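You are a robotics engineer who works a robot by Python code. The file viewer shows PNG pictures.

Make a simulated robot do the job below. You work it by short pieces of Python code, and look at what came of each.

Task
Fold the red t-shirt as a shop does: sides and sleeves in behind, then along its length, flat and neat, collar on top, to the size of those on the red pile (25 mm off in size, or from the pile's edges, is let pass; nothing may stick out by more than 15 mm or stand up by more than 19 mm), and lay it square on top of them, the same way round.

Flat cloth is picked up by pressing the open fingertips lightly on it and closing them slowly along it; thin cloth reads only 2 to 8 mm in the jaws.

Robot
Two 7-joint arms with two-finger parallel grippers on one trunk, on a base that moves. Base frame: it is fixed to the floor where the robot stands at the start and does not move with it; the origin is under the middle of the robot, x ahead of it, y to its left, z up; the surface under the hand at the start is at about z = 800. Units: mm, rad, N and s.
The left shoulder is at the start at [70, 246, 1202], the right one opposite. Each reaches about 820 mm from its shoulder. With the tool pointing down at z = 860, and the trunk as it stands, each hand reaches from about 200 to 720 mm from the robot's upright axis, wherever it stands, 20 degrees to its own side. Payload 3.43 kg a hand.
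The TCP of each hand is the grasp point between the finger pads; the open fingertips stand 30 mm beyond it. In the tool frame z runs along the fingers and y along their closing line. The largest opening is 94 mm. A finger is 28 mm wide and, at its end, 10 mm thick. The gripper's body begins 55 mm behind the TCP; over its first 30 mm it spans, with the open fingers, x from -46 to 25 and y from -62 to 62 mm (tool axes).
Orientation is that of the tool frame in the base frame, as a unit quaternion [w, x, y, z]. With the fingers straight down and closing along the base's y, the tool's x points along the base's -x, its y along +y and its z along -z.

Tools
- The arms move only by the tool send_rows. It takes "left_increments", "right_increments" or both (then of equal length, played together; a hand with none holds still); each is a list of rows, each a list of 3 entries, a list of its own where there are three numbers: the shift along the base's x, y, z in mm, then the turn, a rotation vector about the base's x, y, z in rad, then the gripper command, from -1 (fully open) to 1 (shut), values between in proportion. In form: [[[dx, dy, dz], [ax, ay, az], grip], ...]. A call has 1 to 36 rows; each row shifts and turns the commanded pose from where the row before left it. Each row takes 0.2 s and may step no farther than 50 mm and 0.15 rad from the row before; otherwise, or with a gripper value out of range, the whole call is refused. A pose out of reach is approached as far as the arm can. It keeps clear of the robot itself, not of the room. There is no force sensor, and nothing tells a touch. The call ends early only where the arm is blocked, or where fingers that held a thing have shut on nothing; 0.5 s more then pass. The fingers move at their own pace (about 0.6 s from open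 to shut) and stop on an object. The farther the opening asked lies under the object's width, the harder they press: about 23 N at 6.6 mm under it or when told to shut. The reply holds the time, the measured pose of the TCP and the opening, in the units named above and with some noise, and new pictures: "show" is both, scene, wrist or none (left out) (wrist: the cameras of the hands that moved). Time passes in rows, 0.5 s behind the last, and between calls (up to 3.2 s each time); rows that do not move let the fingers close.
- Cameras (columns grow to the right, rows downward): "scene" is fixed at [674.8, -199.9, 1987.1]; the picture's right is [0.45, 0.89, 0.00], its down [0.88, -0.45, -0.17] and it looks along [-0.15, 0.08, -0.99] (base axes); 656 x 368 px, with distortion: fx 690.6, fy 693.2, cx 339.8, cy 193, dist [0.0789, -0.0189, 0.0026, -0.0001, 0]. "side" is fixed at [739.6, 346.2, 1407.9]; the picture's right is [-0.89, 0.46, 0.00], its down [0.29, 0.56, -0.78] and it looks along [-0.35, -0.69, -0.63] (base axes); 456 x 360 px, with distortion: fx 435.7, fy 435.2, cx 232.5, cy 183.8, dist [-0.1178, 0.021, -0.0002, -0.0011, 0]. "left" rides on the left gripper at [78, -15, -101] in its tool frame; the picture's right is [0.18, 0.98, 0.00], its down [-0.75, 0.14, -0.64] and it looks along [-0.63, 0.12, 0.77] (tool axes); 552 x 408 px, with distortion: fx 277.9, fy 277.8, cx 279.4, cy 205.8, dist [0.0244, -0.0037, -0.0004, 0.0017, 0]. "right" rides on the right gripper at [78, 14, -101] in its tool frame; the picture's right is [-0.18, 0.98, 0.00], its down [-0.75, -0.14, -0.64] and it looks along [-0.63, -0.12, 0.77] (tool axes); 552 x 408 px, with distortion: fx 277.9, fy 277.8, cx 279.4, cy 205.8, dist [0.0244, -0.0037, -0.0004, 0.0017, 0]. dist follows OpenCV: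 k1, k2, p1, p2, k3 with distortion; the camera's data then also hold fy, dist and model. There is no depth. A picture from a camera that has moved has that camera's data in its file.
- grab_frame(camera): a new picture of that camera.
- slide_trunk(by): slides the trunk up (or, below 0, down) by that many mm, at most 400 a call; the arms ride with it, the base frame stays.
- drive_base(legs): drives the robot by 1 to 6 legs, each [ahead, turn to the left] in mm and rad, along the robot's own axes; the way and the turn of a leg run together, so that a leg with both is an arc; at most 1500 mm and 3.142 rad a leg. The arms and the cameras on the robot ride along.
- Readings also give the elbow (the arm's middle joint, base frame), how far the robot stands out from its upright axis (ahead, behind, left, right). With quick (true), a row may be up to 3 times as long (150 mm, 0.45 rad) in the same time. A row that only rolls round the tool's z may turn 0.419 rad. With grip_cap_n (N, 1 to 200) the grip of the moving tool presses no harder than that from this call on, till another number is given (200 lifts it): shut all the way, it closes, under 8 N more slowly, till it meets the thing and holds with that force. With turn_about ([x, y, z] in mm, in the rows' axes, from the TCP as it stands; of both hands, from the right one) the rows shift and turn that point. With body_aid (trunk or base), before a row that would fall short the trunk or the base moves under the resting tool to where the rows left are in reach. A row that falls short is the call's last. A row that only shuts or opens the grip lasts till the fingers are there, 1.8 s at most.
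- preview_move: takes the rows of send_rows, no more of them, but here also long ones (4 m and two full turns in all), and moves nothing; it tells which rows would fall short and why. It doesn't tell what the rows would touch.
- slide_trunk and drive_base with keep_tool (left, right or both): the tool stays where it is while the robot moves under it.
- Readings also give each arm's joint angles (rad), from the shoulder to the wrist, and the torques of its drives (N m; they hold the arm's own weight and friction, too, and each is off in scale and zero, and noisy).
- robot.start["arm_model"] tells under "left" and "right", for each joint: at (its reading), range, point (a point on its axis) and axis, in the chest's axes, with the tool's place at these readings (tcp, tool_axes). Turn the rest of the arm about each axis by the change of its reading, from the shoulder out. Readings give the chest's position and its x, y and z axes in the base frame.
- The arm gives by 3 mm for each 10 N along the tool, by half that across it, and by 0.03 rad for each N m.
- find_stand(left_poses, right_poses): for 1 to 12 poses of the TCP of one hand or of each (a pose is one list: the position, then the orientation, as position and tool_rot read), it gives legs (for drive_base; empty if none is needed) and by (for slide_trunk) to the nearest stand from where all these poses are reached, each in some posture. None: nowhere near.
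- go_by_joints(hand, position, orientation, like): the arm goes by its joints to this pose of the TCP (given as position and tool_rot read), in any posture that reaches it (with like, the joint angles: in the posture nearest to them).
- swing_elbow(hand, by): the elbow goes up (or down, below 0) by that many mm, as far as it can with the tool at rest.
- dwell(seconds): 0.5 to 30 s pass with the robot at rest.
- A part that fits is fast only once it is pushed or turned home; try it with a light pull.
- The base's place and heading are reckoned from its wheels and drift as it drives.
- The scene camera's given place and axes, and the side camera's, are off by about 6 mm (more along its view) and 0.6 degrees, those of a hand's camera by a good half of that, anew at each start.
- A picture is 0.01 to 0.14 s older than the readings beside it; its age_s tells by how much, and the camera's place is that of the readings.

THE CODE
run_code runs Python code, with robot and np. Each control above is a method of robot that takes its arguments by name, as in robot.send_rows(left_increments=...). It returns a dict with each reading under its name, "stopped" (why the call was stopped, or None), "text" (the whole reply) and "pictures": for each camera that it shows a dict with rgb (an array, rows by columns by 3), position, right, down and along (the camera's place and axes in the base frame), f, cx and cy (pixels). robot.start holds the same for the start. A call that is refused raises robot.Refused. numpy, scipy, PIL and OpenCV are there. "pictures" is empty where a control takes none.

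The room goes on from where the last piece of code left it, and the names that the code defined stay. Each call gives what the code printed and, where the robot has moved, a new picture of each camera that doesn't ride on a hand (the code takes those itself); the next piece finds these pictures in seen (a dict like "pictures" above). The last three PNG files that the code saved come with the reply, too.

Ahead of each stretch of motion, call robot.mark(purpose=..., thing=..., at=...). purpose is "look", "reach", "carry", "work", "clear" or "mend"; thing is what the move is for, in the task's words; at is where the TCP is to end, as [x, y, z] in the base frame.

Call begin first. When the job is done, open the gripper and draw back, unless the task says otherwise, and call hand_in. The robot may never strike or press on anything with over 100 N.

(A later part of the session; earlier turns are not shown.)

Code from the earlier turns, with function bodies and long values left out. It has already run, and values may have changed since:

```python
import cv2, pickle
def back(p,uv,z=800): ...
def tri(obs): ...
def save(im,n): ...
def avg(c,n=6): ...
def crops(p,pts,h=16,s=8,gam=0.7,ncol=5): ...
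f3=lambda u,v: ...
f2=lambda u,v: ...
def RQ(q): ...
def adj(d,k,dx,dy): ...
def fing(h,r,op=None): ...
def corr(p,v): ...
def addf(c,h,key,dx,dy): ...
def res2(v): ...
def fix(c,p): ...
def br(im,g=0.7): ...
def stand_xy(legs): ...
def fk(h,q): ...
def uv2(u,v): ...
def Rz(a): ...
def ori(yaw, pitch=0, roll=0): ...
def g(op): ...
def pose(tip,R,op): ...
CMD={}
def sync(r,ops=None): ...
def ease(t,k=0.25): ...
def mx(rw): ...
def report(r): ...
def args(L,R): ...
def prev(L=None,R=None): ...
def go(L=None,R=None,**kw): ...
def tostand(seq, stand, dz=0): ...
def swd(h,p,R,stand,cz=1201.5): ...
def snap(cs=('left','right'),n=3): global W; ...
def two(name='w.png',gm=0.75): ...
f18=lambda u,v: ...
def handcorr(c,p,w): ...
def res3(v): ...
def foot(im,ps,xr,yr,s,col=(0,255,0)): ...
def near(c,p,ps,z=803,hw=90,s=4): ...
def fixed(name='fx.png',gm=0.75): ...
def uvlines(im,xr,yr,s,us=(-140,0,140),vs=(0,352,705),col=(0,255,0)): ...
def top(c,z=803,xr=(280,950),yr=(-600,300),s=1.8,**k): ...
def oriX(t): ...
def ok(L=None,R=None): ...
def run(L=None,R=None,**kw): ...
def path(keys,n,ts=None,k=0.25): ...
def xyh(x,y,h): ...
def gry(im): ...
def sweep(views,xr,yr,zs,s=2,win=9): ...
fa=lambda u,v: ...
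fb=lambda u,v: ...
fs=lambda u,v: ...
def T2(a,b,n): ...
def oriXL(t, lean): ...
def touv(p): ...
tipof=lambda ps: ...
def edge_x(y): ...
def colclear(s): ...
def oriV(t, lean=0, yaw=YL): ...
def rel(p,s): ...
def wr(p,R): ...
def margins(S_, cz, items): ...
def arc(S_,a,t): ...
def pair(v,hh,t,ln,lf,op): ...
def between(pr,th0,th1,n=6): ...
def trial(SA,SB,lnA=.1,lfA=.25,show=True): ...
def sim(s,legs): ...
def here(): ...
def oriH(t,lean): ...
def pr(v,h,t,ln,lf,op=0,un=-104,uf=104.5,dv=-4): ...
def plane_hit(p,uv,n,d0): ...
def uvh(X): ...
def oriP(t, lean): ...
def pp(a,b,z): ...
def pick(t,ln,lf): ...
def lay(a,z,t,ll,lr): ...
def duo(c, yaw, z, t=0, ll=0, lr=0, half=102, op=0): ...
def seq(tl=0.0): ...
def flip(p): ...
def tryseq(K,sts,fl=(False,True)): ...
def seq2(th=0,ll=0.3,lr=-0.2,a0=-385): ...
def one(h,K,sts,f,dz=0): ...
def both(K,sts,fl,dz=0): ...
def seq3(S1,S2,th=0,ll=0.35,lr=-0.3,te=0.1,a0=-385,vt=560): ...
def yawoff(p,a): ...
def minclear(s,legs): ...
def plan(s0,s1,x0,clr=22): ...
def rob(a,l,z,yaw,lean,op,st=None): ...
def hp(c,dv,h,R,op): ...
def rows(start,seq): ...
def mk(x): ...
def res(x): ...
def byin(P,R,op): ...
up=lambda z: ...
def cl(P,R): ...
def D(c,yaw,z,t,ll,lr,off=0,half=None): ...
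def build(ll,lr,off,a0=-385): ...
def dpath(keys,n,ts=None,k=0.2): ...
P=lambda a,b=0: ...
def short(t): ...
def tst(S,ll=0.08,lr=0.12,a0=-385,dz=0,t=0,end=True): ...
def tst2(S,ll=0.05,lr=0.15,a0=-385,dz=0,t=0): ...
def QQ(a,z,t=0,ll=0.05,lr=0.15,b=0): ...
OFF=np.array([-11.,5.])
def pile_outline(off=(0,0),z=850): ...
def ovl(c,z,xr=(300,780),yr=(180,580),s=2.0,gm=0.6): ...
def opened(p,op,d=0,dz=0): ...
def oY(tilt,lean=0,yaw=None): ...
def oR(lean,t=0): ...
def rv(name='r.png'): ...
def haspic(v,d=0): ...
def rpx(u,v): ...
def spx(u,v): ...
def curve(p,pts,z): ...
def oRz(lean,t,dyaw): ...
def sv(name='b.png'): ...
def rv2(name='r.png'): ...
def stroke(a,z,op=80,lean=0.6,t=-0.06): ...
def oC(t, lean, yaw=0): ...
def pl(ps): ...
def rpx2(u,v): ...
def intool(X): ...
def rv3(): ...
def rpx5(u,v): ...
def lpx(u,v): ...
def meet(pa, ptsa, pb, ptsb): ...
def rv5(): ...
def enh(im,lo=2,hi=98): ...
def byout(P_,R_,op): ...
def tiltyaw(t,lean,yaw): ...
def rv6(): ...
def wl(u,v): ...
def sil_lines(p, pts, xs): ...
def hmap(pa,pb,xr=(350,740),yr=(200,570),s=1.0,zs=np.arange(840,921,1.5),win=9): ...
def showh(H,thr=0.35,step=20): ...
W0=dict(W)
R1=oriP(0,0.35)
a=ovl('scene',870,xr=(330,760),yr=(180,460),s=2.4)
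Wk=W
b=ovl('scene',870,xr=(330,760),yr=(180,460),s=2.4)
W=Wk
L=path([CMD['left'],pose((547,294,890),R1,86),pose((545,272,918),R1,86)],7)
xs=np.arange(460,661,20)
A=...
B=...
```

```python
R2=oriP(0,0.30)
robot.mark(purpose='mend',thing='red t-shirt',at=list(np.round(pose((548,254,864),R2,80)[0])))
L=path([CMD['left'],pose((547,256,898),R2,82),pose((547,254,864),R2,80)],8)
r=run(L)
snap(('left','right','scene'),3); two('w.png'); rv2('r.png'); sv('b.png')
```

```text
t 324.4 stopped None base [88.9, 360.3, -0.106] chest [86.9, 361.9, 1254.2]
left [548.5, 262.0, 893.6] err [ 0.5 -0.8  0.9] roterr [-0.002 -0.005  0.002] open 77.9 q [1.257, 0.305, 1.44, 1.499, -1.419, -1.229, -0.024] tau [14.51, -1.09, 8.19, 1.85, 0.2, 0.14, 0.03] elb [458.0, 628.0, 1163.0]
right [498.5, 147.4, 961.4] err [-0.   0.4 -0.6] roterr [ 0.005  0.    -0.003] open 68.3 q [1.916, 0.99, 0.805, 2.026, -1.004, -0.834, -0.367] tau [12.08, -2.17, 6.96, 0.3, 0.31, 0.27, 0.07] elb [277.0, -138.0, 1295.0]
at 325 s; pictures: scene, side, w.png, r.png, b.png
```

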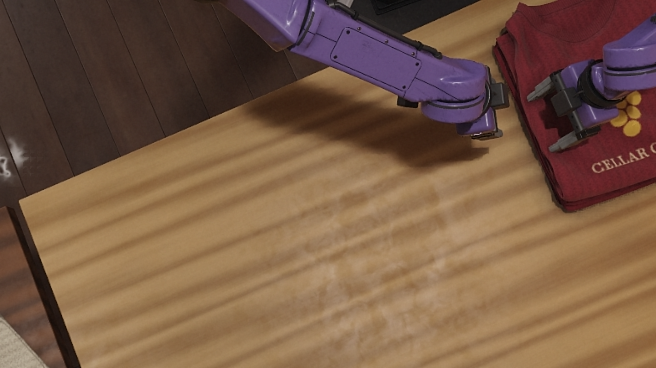

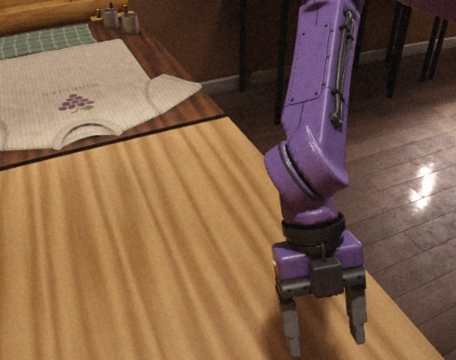

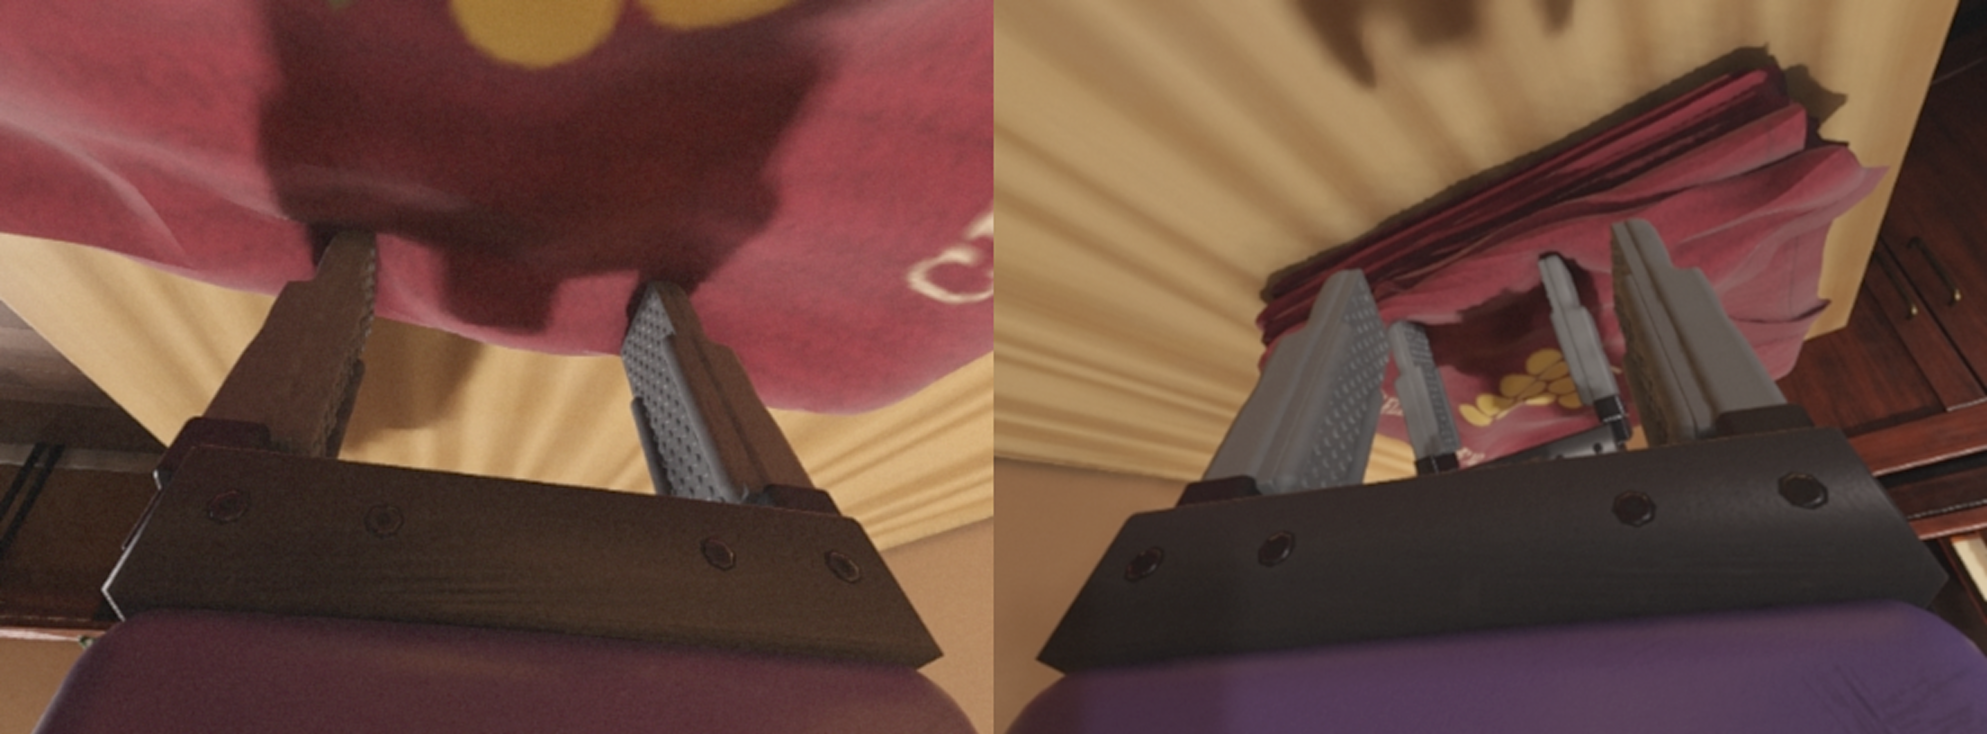

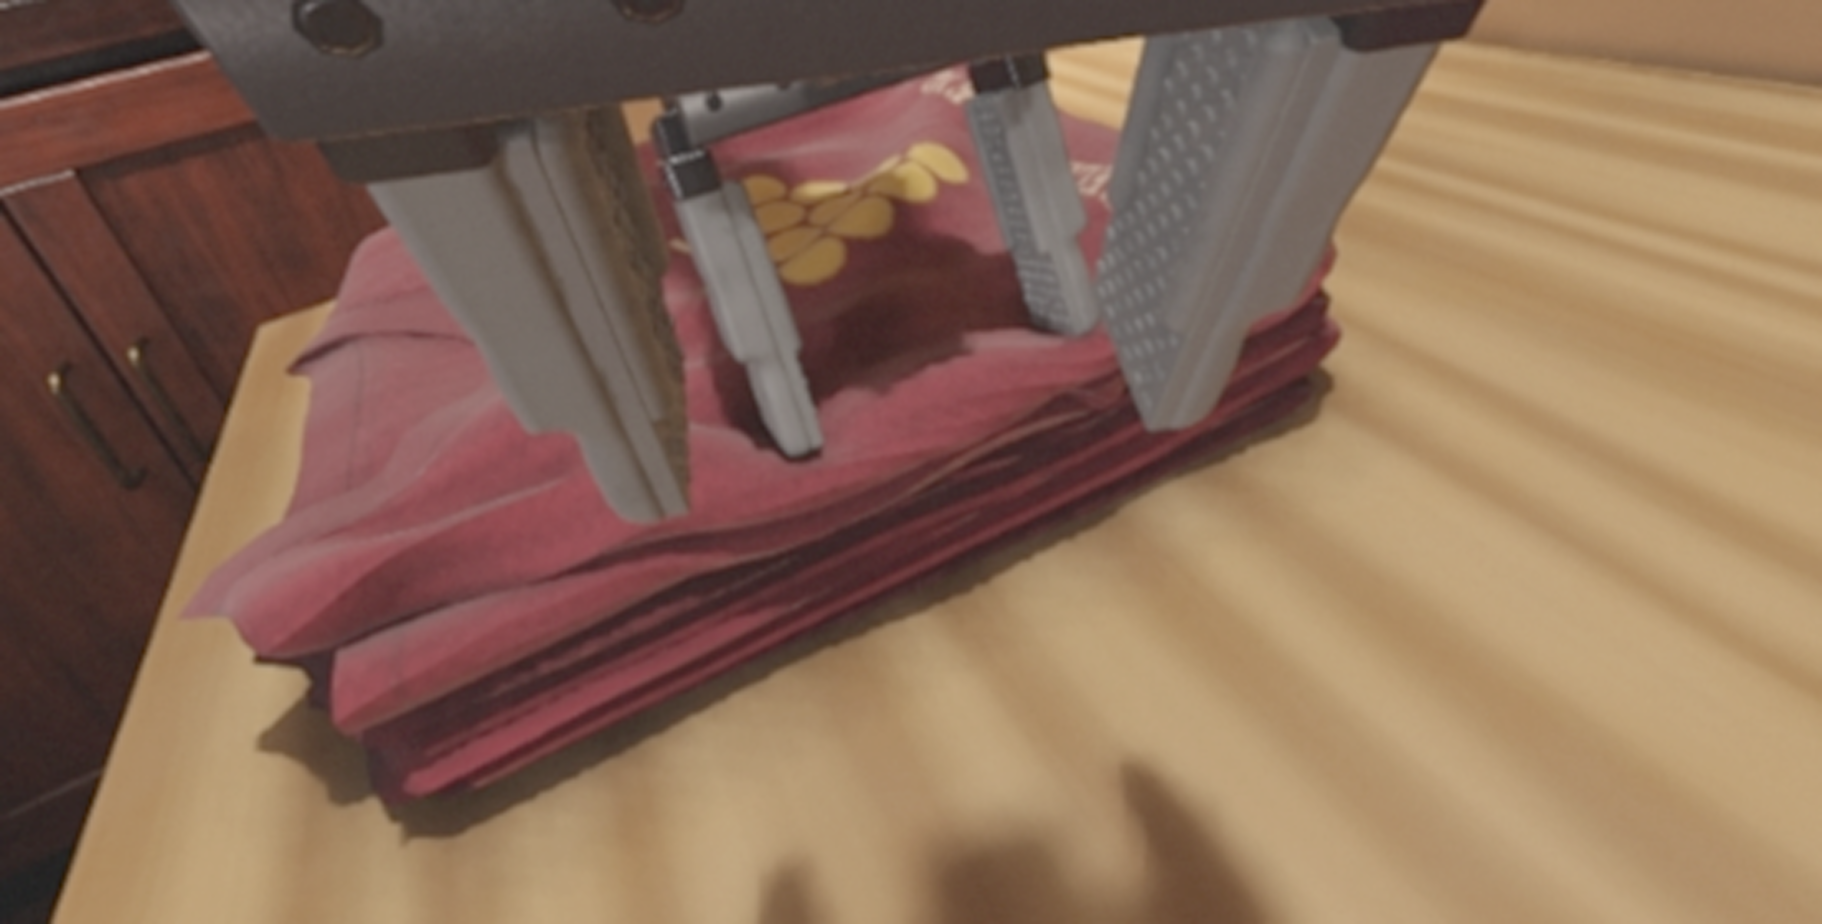

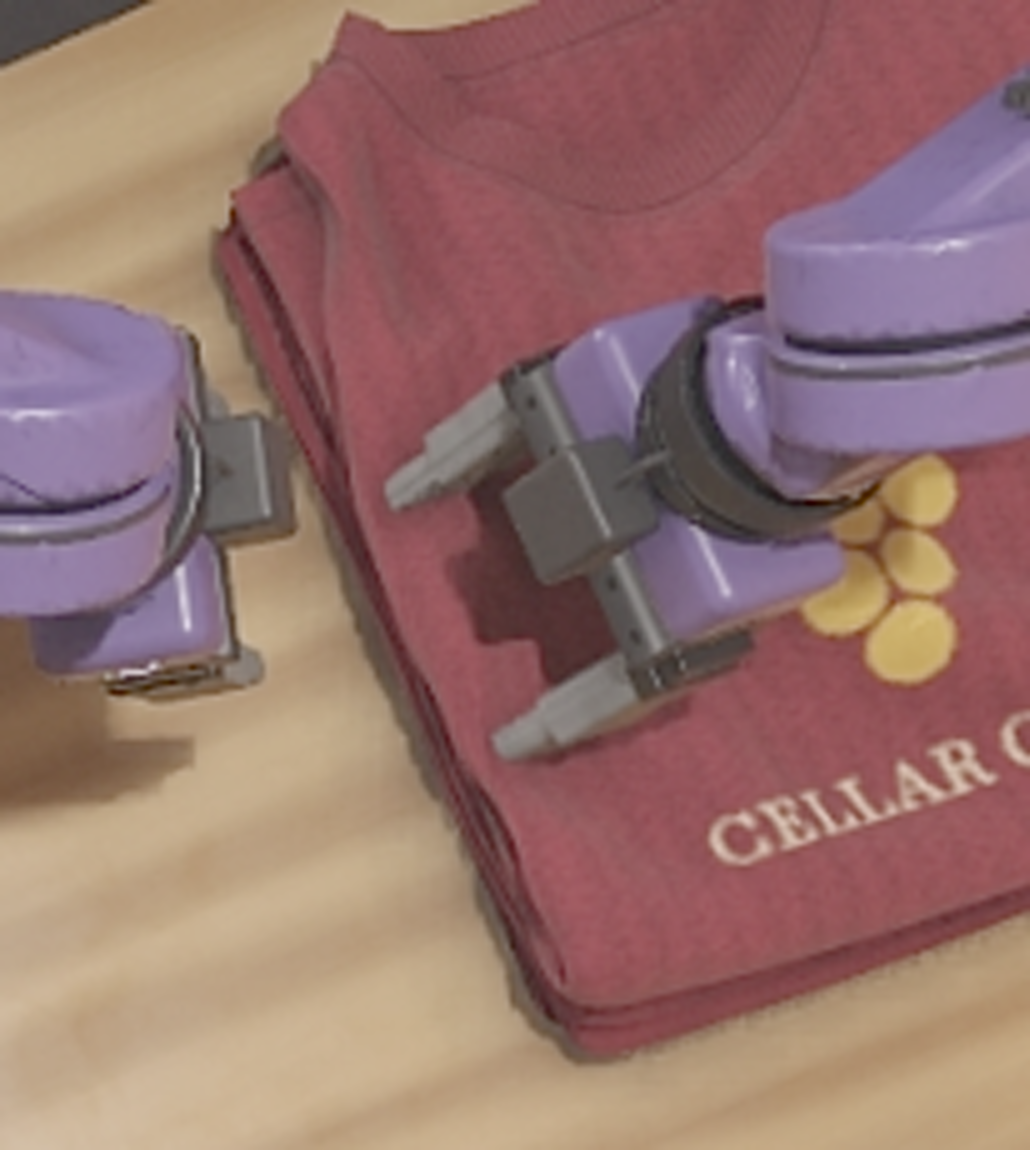

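```python
W3=dict(W)
robot.mark(purpose='mend',thing='red t-shirt',at=list(np.round(pose((547,275,925),R1,80)[0])))
L=path([CMD['left'],pose((547,254,855),R2,80)],3)+[pose((547,254,855),R2,80)]*2
L+=path([L[-1],pose((547,255,885),R2,80),pose((547,275,925),R1,80)],9)
r=run(L)
snap(('left','right','scene'),3); two('w.png'); rv2('r.png'); sv('b.png')
```

```text
t 328.5 stopped None base [88.9, 360.3, -0.106] chest [87.0, 361.8, 1253.8]
left [549.0, 284.7, 953.7] err [ 0.8 -0.5  0.5] roterr [ 0.003 -0.002  0.003] open 80.5 q [1.358, 0.44, 1.477, 1.669, -1.314, -1.269, -0.002] tau [13.98, 0.59, 9.17, 1.79, 0.23, 0.34, 0.0] elb [460.0, 666.0, 1193.0]
right [498.6, 147.3, 961.4] err [ 0.1  0.3 -0.6] roterr [ 0.005  0.    -0.003] open 68.3 q [1.918, 0.99, 0.805, 2.028, -1.004, -0.836, -0.367] tau [12.27, -2.43, 6.97, 0.24, 0.25, 0.3, 0.05] elb [276.0, -138.0, 1295.0]
at 329 s; pictures: scene, side, w.png, r.png, b.png
```

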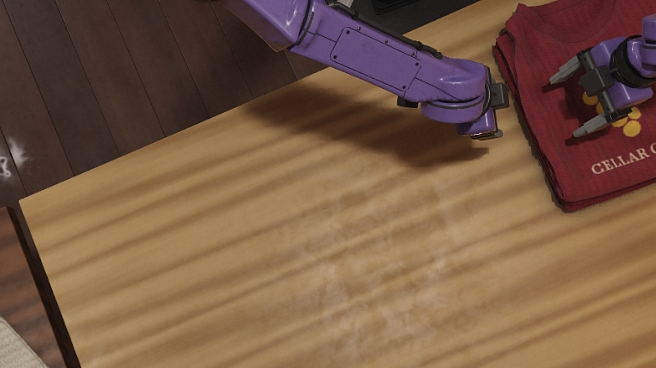

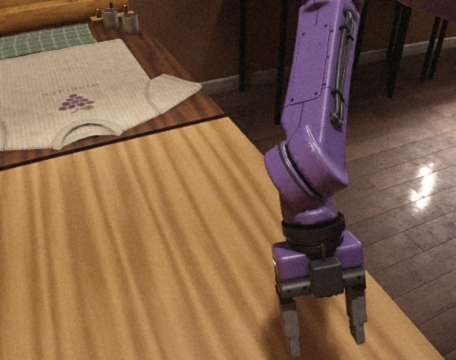

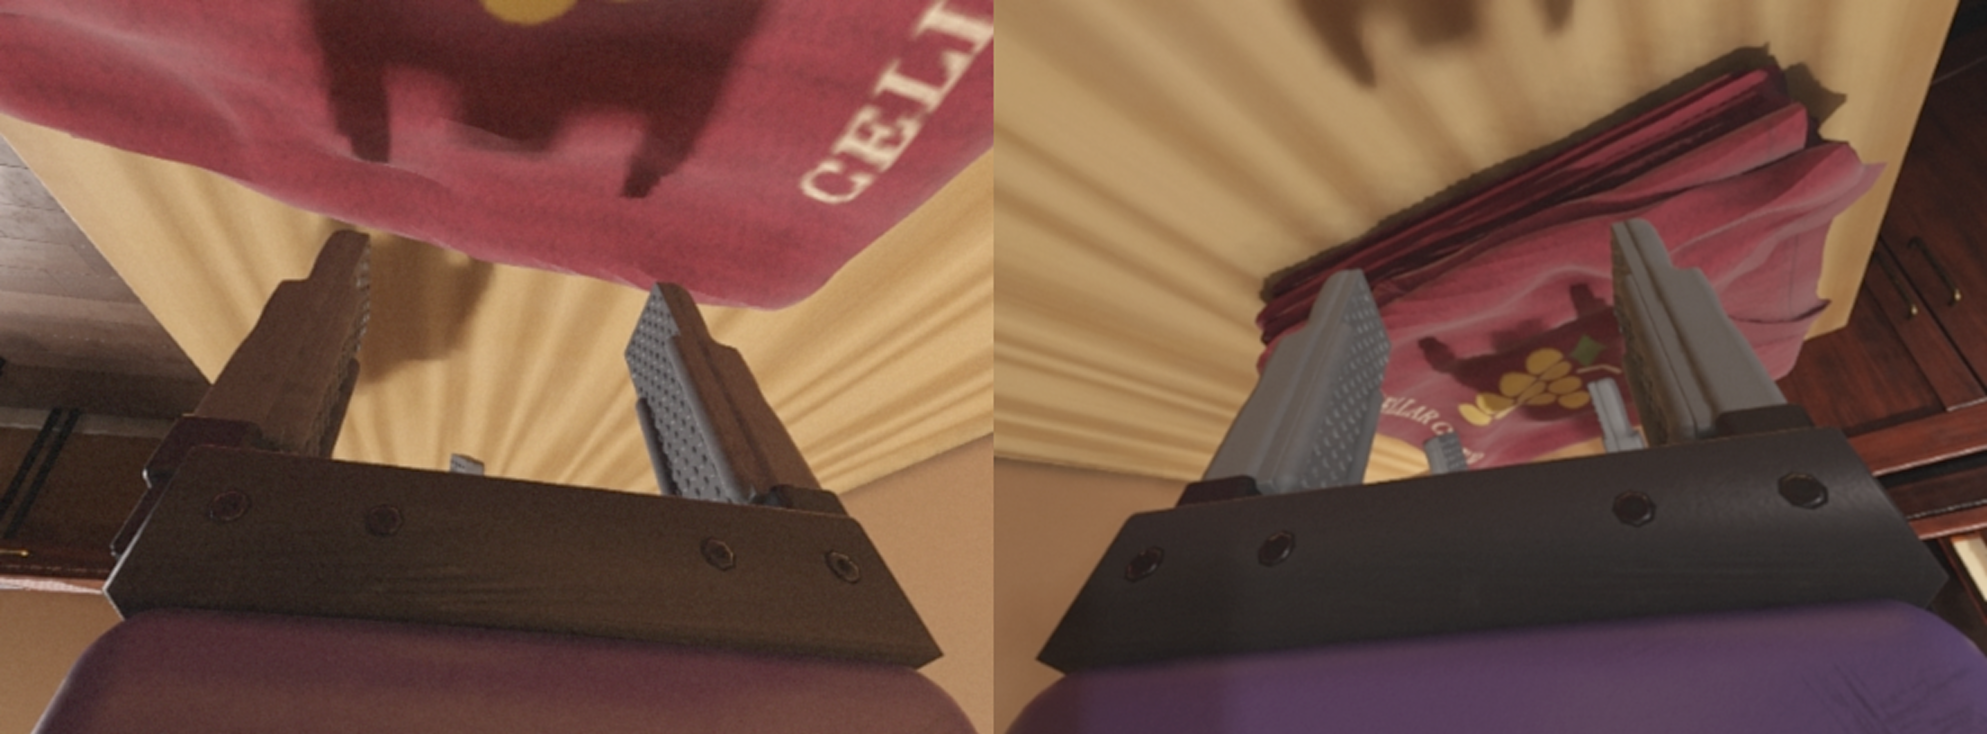

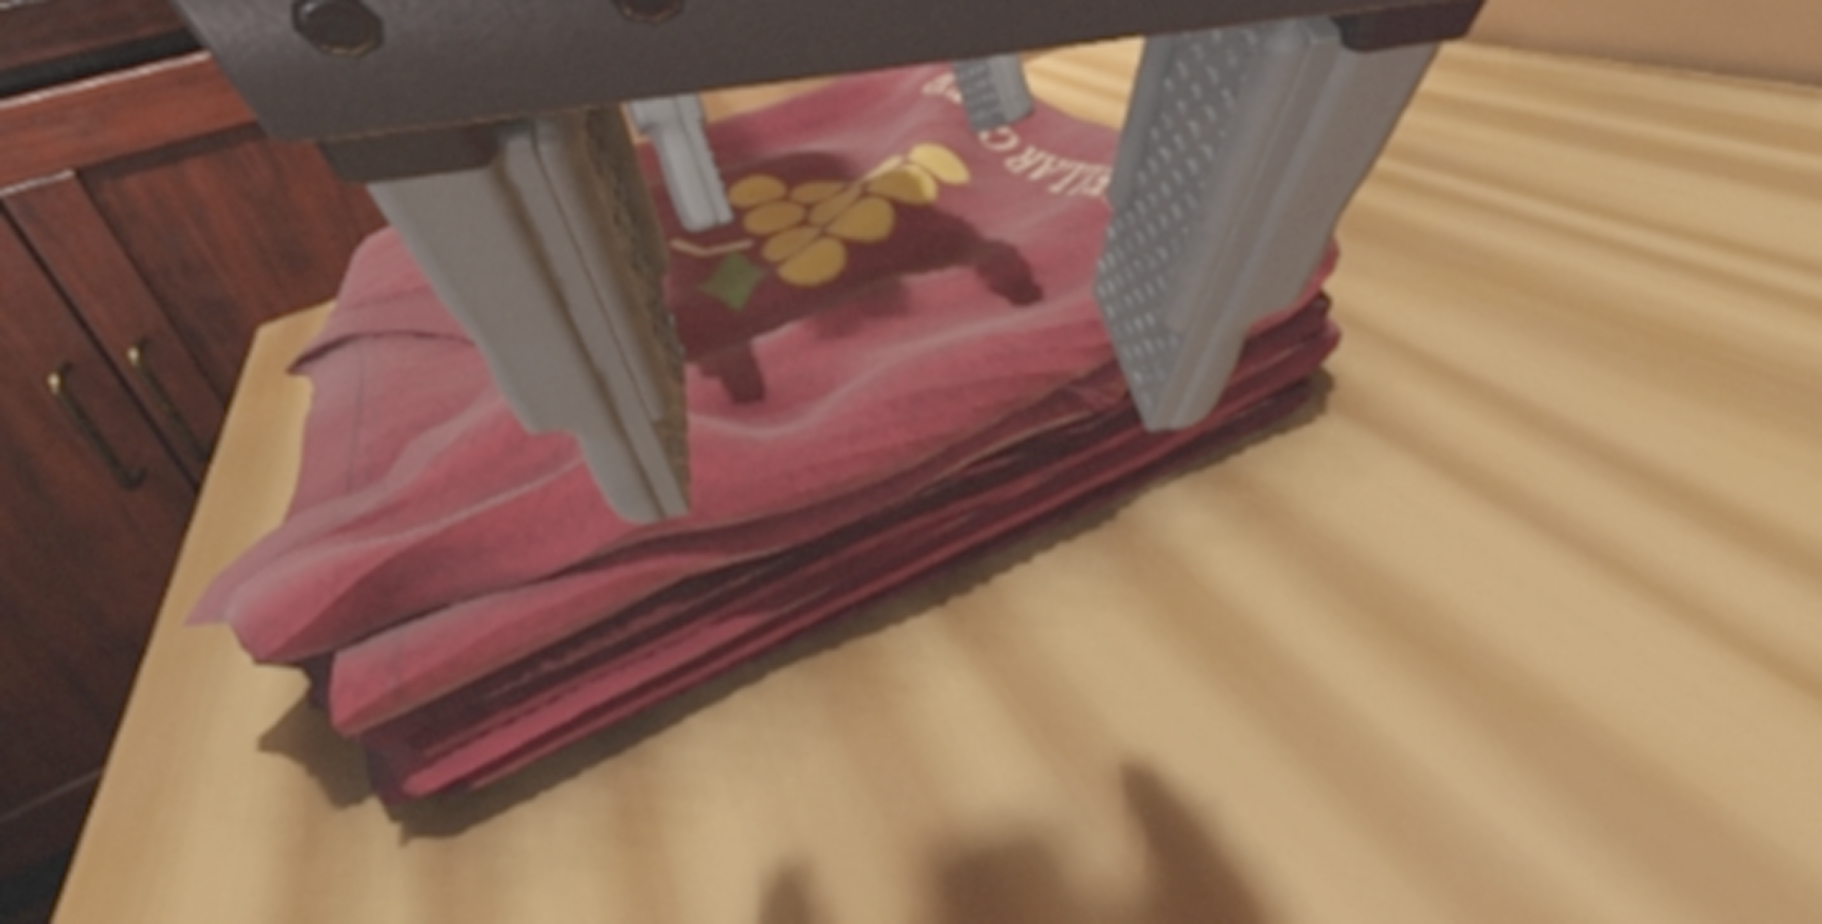

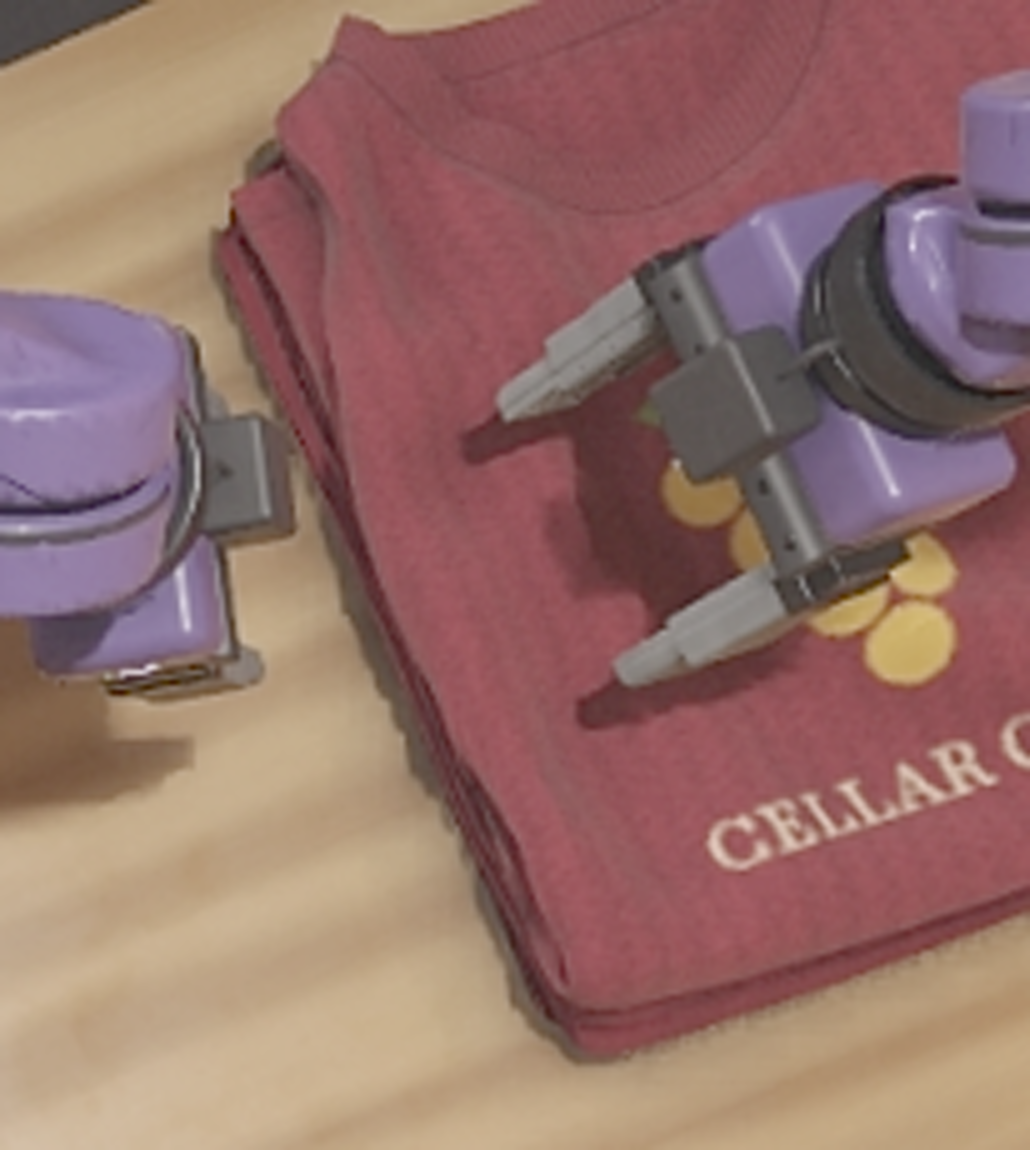

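```python
snap(('left','right','scene'),6); W4=dict(W)
save(cv2.resize(enh(W['right']['rgb'][0:280,100:520][::-1,::-1].copy()),None,fx=4.5,fy=4.5,interpolation=cv2.INTER_CUBIC),'r.png')
save(ovl('scene',865,xr=(330,760),yr=(180,460),s=2.6),'o.png')
save(cv2.resize(enh(W['left']['rgb'][0:220].copy()),None,fx=3.4,fy=3.4,interpolation=cv2.INTER_CUBIC),'l.png')
```

```text
at 329 s; pictures: r.png, o.png, l.png
```

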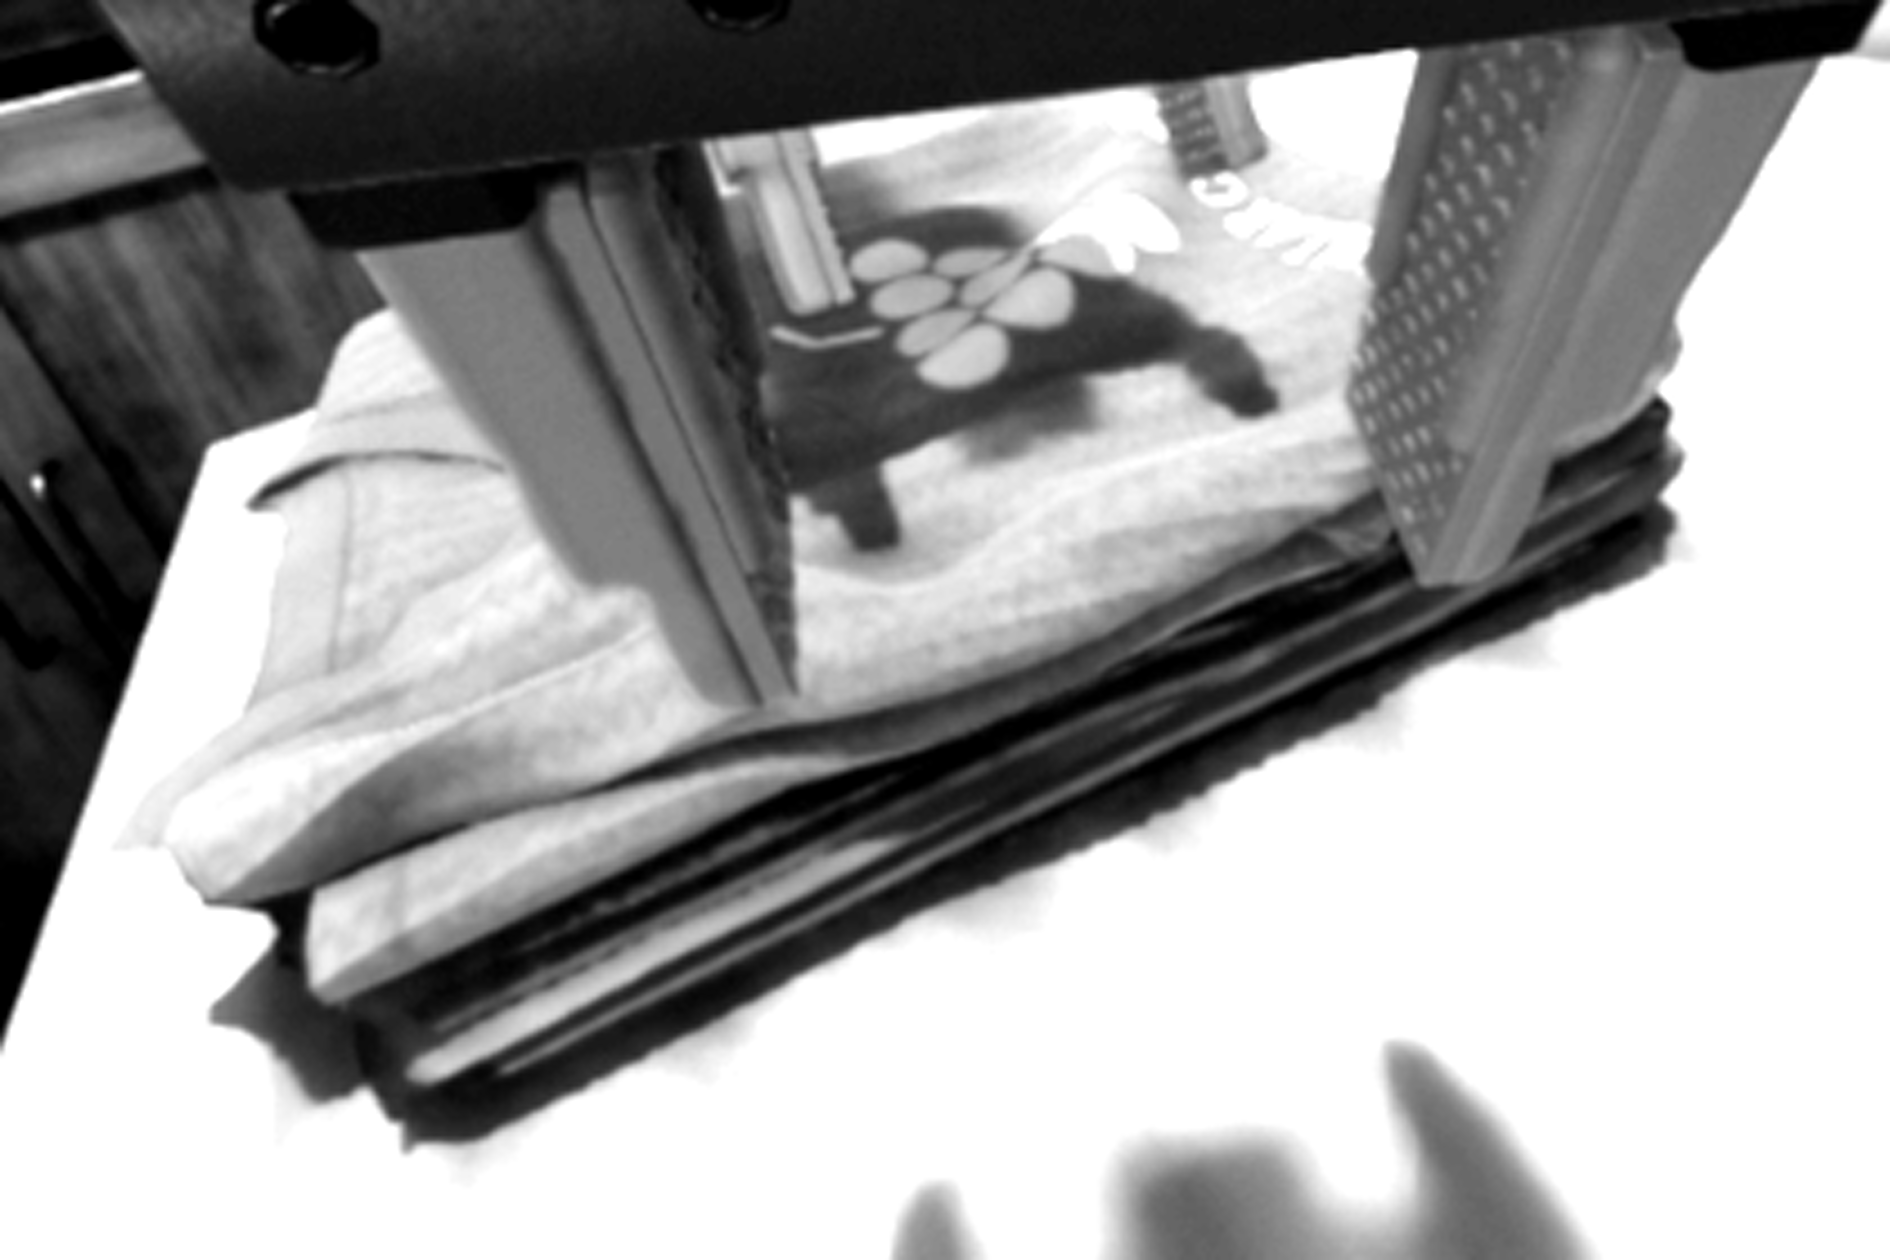

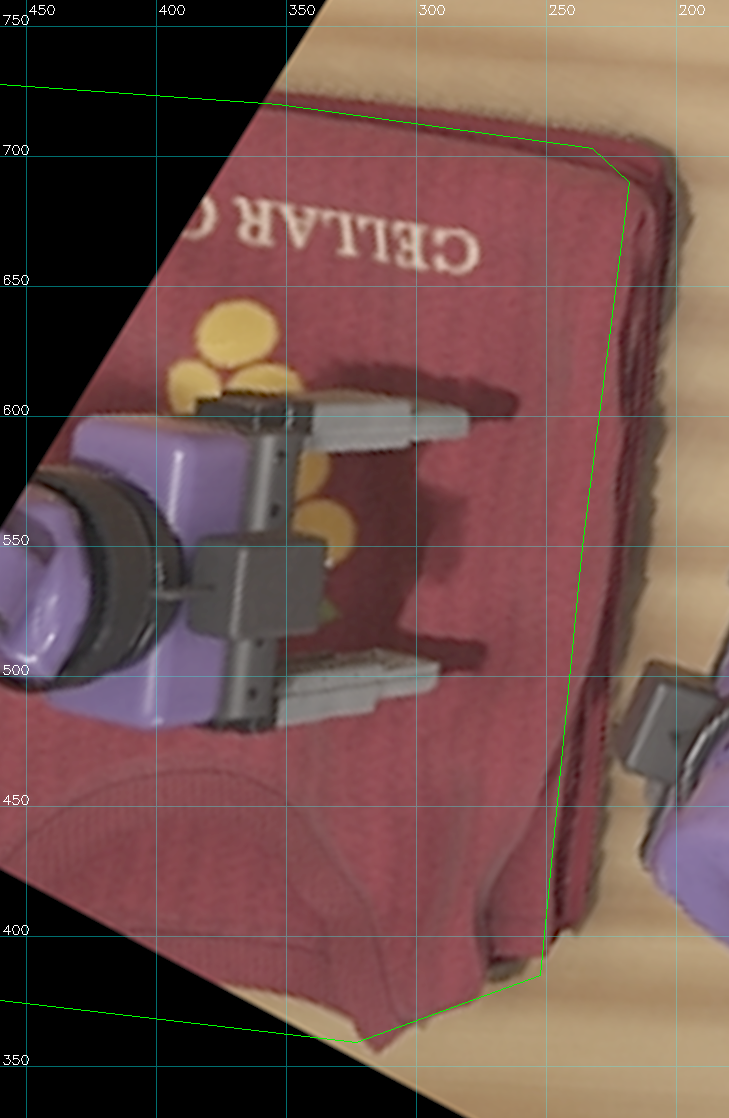

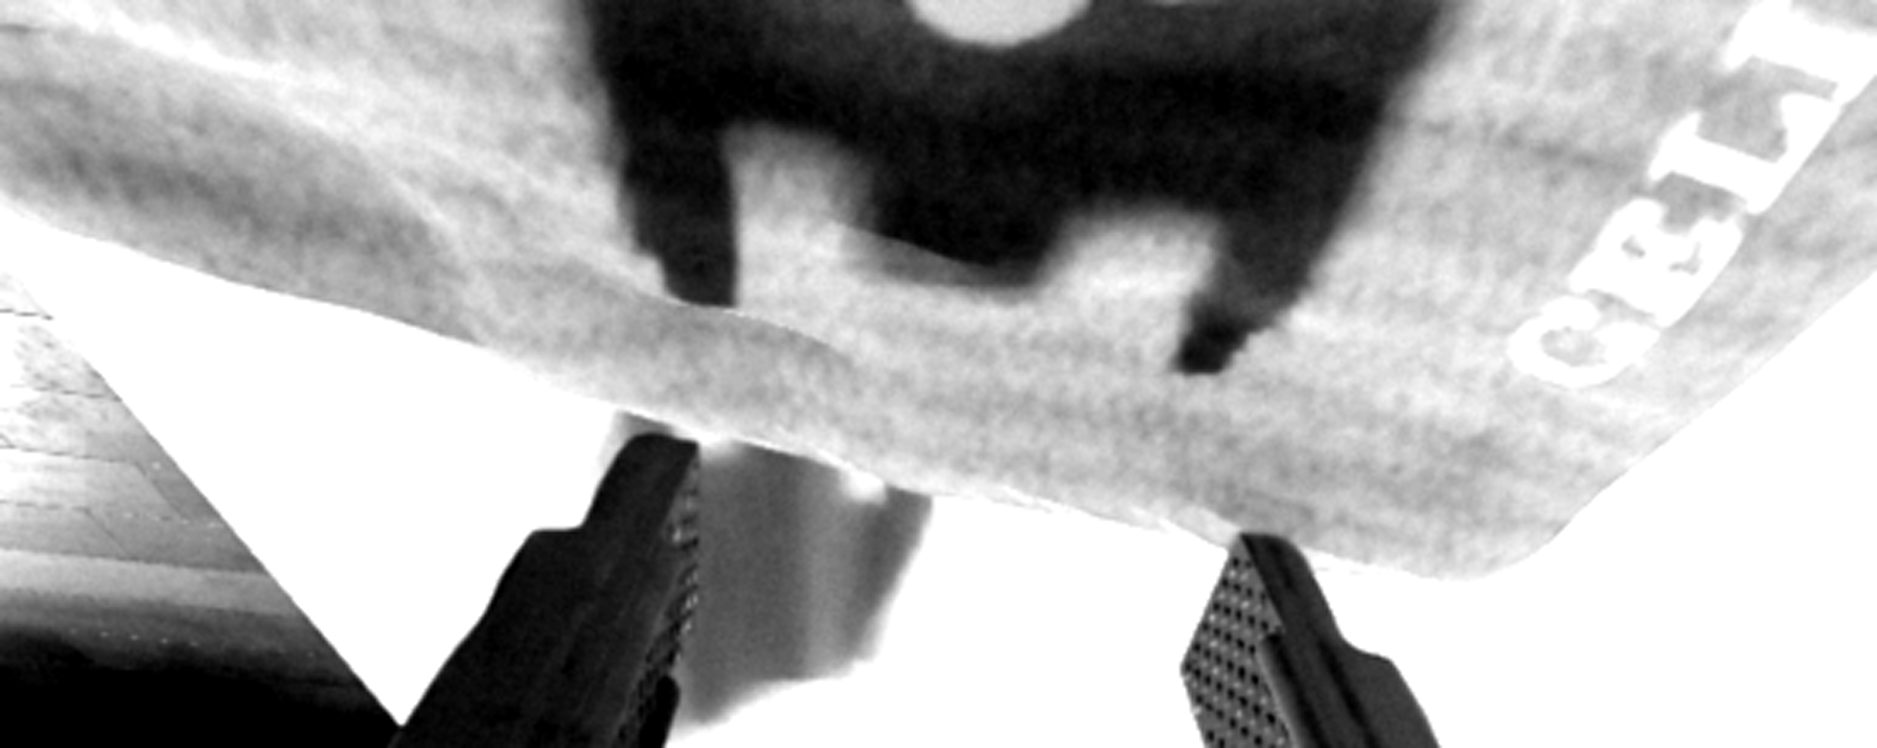

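```python
xs=np.arange(400,701,20)
B=sil_lines(W['left'],[wl(*p) for p in [(0,115),(60,135),(130,155),(200,172),(260,190),(320,212),(370,229),(430,243),(480,259),(540,268),(600,279),(700,302),(760,309),(800,303),(830,280)]],xs)
print(xs)
for z in B: print(z,'L',B[z])
# edge of upper half: right cam vs scene
er=[(250,655),(330,630),(430,605),(520,578),(600,548),(690,522),(780,505),(860,477),(940,442),(1020,402),(1090,375)]
es=[(285,150),(322,200),(327,280),(330,360),(352,450),(360,520),(400,620),(440,720),(470,770),(515,830),(530,890),(565,960)]
sc=dict(W['scene']); sc['position']=np.array(sc['position'])+np.r_[OFF,0]
meet(W['right'],[rpx2(*p) for p in er],sc,[spx(*p) for p in es])
print(tri([(W['left'],wl(830,185)),(sc,spx(735,845))]))
print(tri([(W['right'],rpx2(188,624)),(sc,spx(345,15))]))
print(tri([(W['right'],rpx2(255,660)),(sc,spx(277,128))]))
print(tri([(W['right'],rpx2(345,730)),(sc,spx(233,192))]))
for a,b in [((933,165),(910,643))]: print(tri([(W['right'],rpx2(*a)),(sc,spx(*b))]))
```

```text
[400 420 440 460 480 500 520 540 560 580 600 620 640 660 680 700]
870 L [270. 265. 261. 254. 246. 240. 236. 230. 228. 225. 222. 218. 214. 213. 216.  nan]
880 L [281. 276. 272. 266. 258. 251. 247. 241. 239. 236. 233. 229. 225. 224.  nan  nan]
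890 L [293. 286. 282. 277. 269. 262. 258. 252. 250. 247. 244. 239. 237. 239.  nan  nan]
900 L [ nan 297. 292. 288. 281. 273. 269. 263. 261. 258. 254. 250. 249. 263.  nan  nan]
910 L [ nan 309. 303. 298. 292. 285. 280. 274. 272. 269. 265. 261. 261.  nan  nan  nan]
[372. 278. 864.] 15.5
[381. 282. 857.] 0.3
[403. 283. 850.] 0.6
[426. 270. 855.] 0.6
[447. 257. 861.] 0.1
[469. 251. 861.] 0.5
[492. 243. 858.] 0.1
[514. 237. 859.] 0.5
[537. 233. 860.] 0.2
[562. 228. 864.] 0.6
[586. 228. 860.] 0.3
(array([653.90075868, 285.35629337, 875.43542298]), [array([-2.4,  0.4]), array([0.7, 0.3])])
(array([339.95140964, 327.43977851, 849.43486854]), [array([ 0.3, -0.2]), array([0.1, 0.1])])
(array([366.03251041, 282.29529305, 859.27374747]), [array([-1.7,  0.8]), array([-0.5, -0.5])])
(array([376.34228378, 266.09944827, 839.73511442]), [array([ 1.6, -0.9]), array([0.4, 0.6])])
(array([621.11725432, 366.75448337, 879.79490059]), [array([-0.2, -0. ]), array([-0. , -0.1])])
at 329 s; pictures: none, as the robot has not moved
```

```python
R3=oriP(0,0.22)
robot.mark(purpose='mend',thing='red t-shirt',at=list(np.round(pose((644,248,856),R3,34)[0])))
L=path([CMD['left'],pose((628,252,915),R3,38),pose((644,248,890),R3,34),pose((644,248,856),R3,34)],11,ts=[0,0.42,0.65,1])
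L+=[L[-1]]
r=run(L)
snap(('left','right','scene'),2); W5=dict(W)
robot.mark(purpose='mend',thing='red t-shirt',at=list(np.round(pose((430,286,853),R3,40)[0])))
L=path([CMD['left'],pose((642,249,888),R3,34),pose((600,258,915),R3,36),pose((470,280,915),R3,40),pose((432,286,892),R3,40),pose((430,286,854),R3,40)],18,ts=[0,0.18,0.33,0.62,0.78,1])
L+=[L[-1]]
r=run(L)
snap(('left','right','scene'),3); two('w.png'); rv2('r.png'); sv('b.png')
```

```text
t 331.3 stopped None base [88.9, 360.3, -0.106] chest [86.9, 361.9, 1253.6]
left [645.1, 253.7, 886.6] err [ 0.4 -0.8  1.3] roterr [ 0.001 -0.004  0.001] open 34.6 q [1.272, 0.051, 1.473, 0.927, -1.227, -1.337, -0.333] tau [15.7, -0.74, 6.1, 1.5, 0.1, 0.19, 0.1] elb [457.0, 554.0, 1165.0]
right [498.5, 147.4, 961.4] err [-0.   0.4 -0.6] roterr [ 0.005  0.    -0.003] open 68.3 q [1.918, 0.99, 0.805, 2.028, -1.004, -0.836, -0.367] tau [11.67, -1.81, 7.06, 0.26, 0.31, 0.23, 0.02] elb [276.0, -138.0, 1295.0]
t 335.3 stopped None base [88.9, 360.3, -0.106] chest [86.8, 361.9, 1253.7]
left [431.0, 291.6, 885.0] err [ 0.3 -0.9  1.7] roterr [ 0.004 -0.004  0.003] open 39.6 q [1.309, 0.382, 1.271, 1.913, -1.609, -1.269, 0.408] tau [10.83, -0.48, 7.1, 2.37, 0.01, 0.21, 0.12] elb [458.0, 651.0, 1173.0]
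right [498.4, 147.4, 961.5] err [-0.1  0.4 -0.5] roterr [ 0.005  0.    -0.003] open 68.3 q [1.918, 0.99, 0.805, 2.028, -1.004, -0.836, -0.367] tau [11.61, -1.89, 7.18, 0.24, 0.28, 0.26, 0.04] elb [276.0, -138.0, 1295.0]
at 336 s; pictures: scene, side, w.png, r.png, b.png
```

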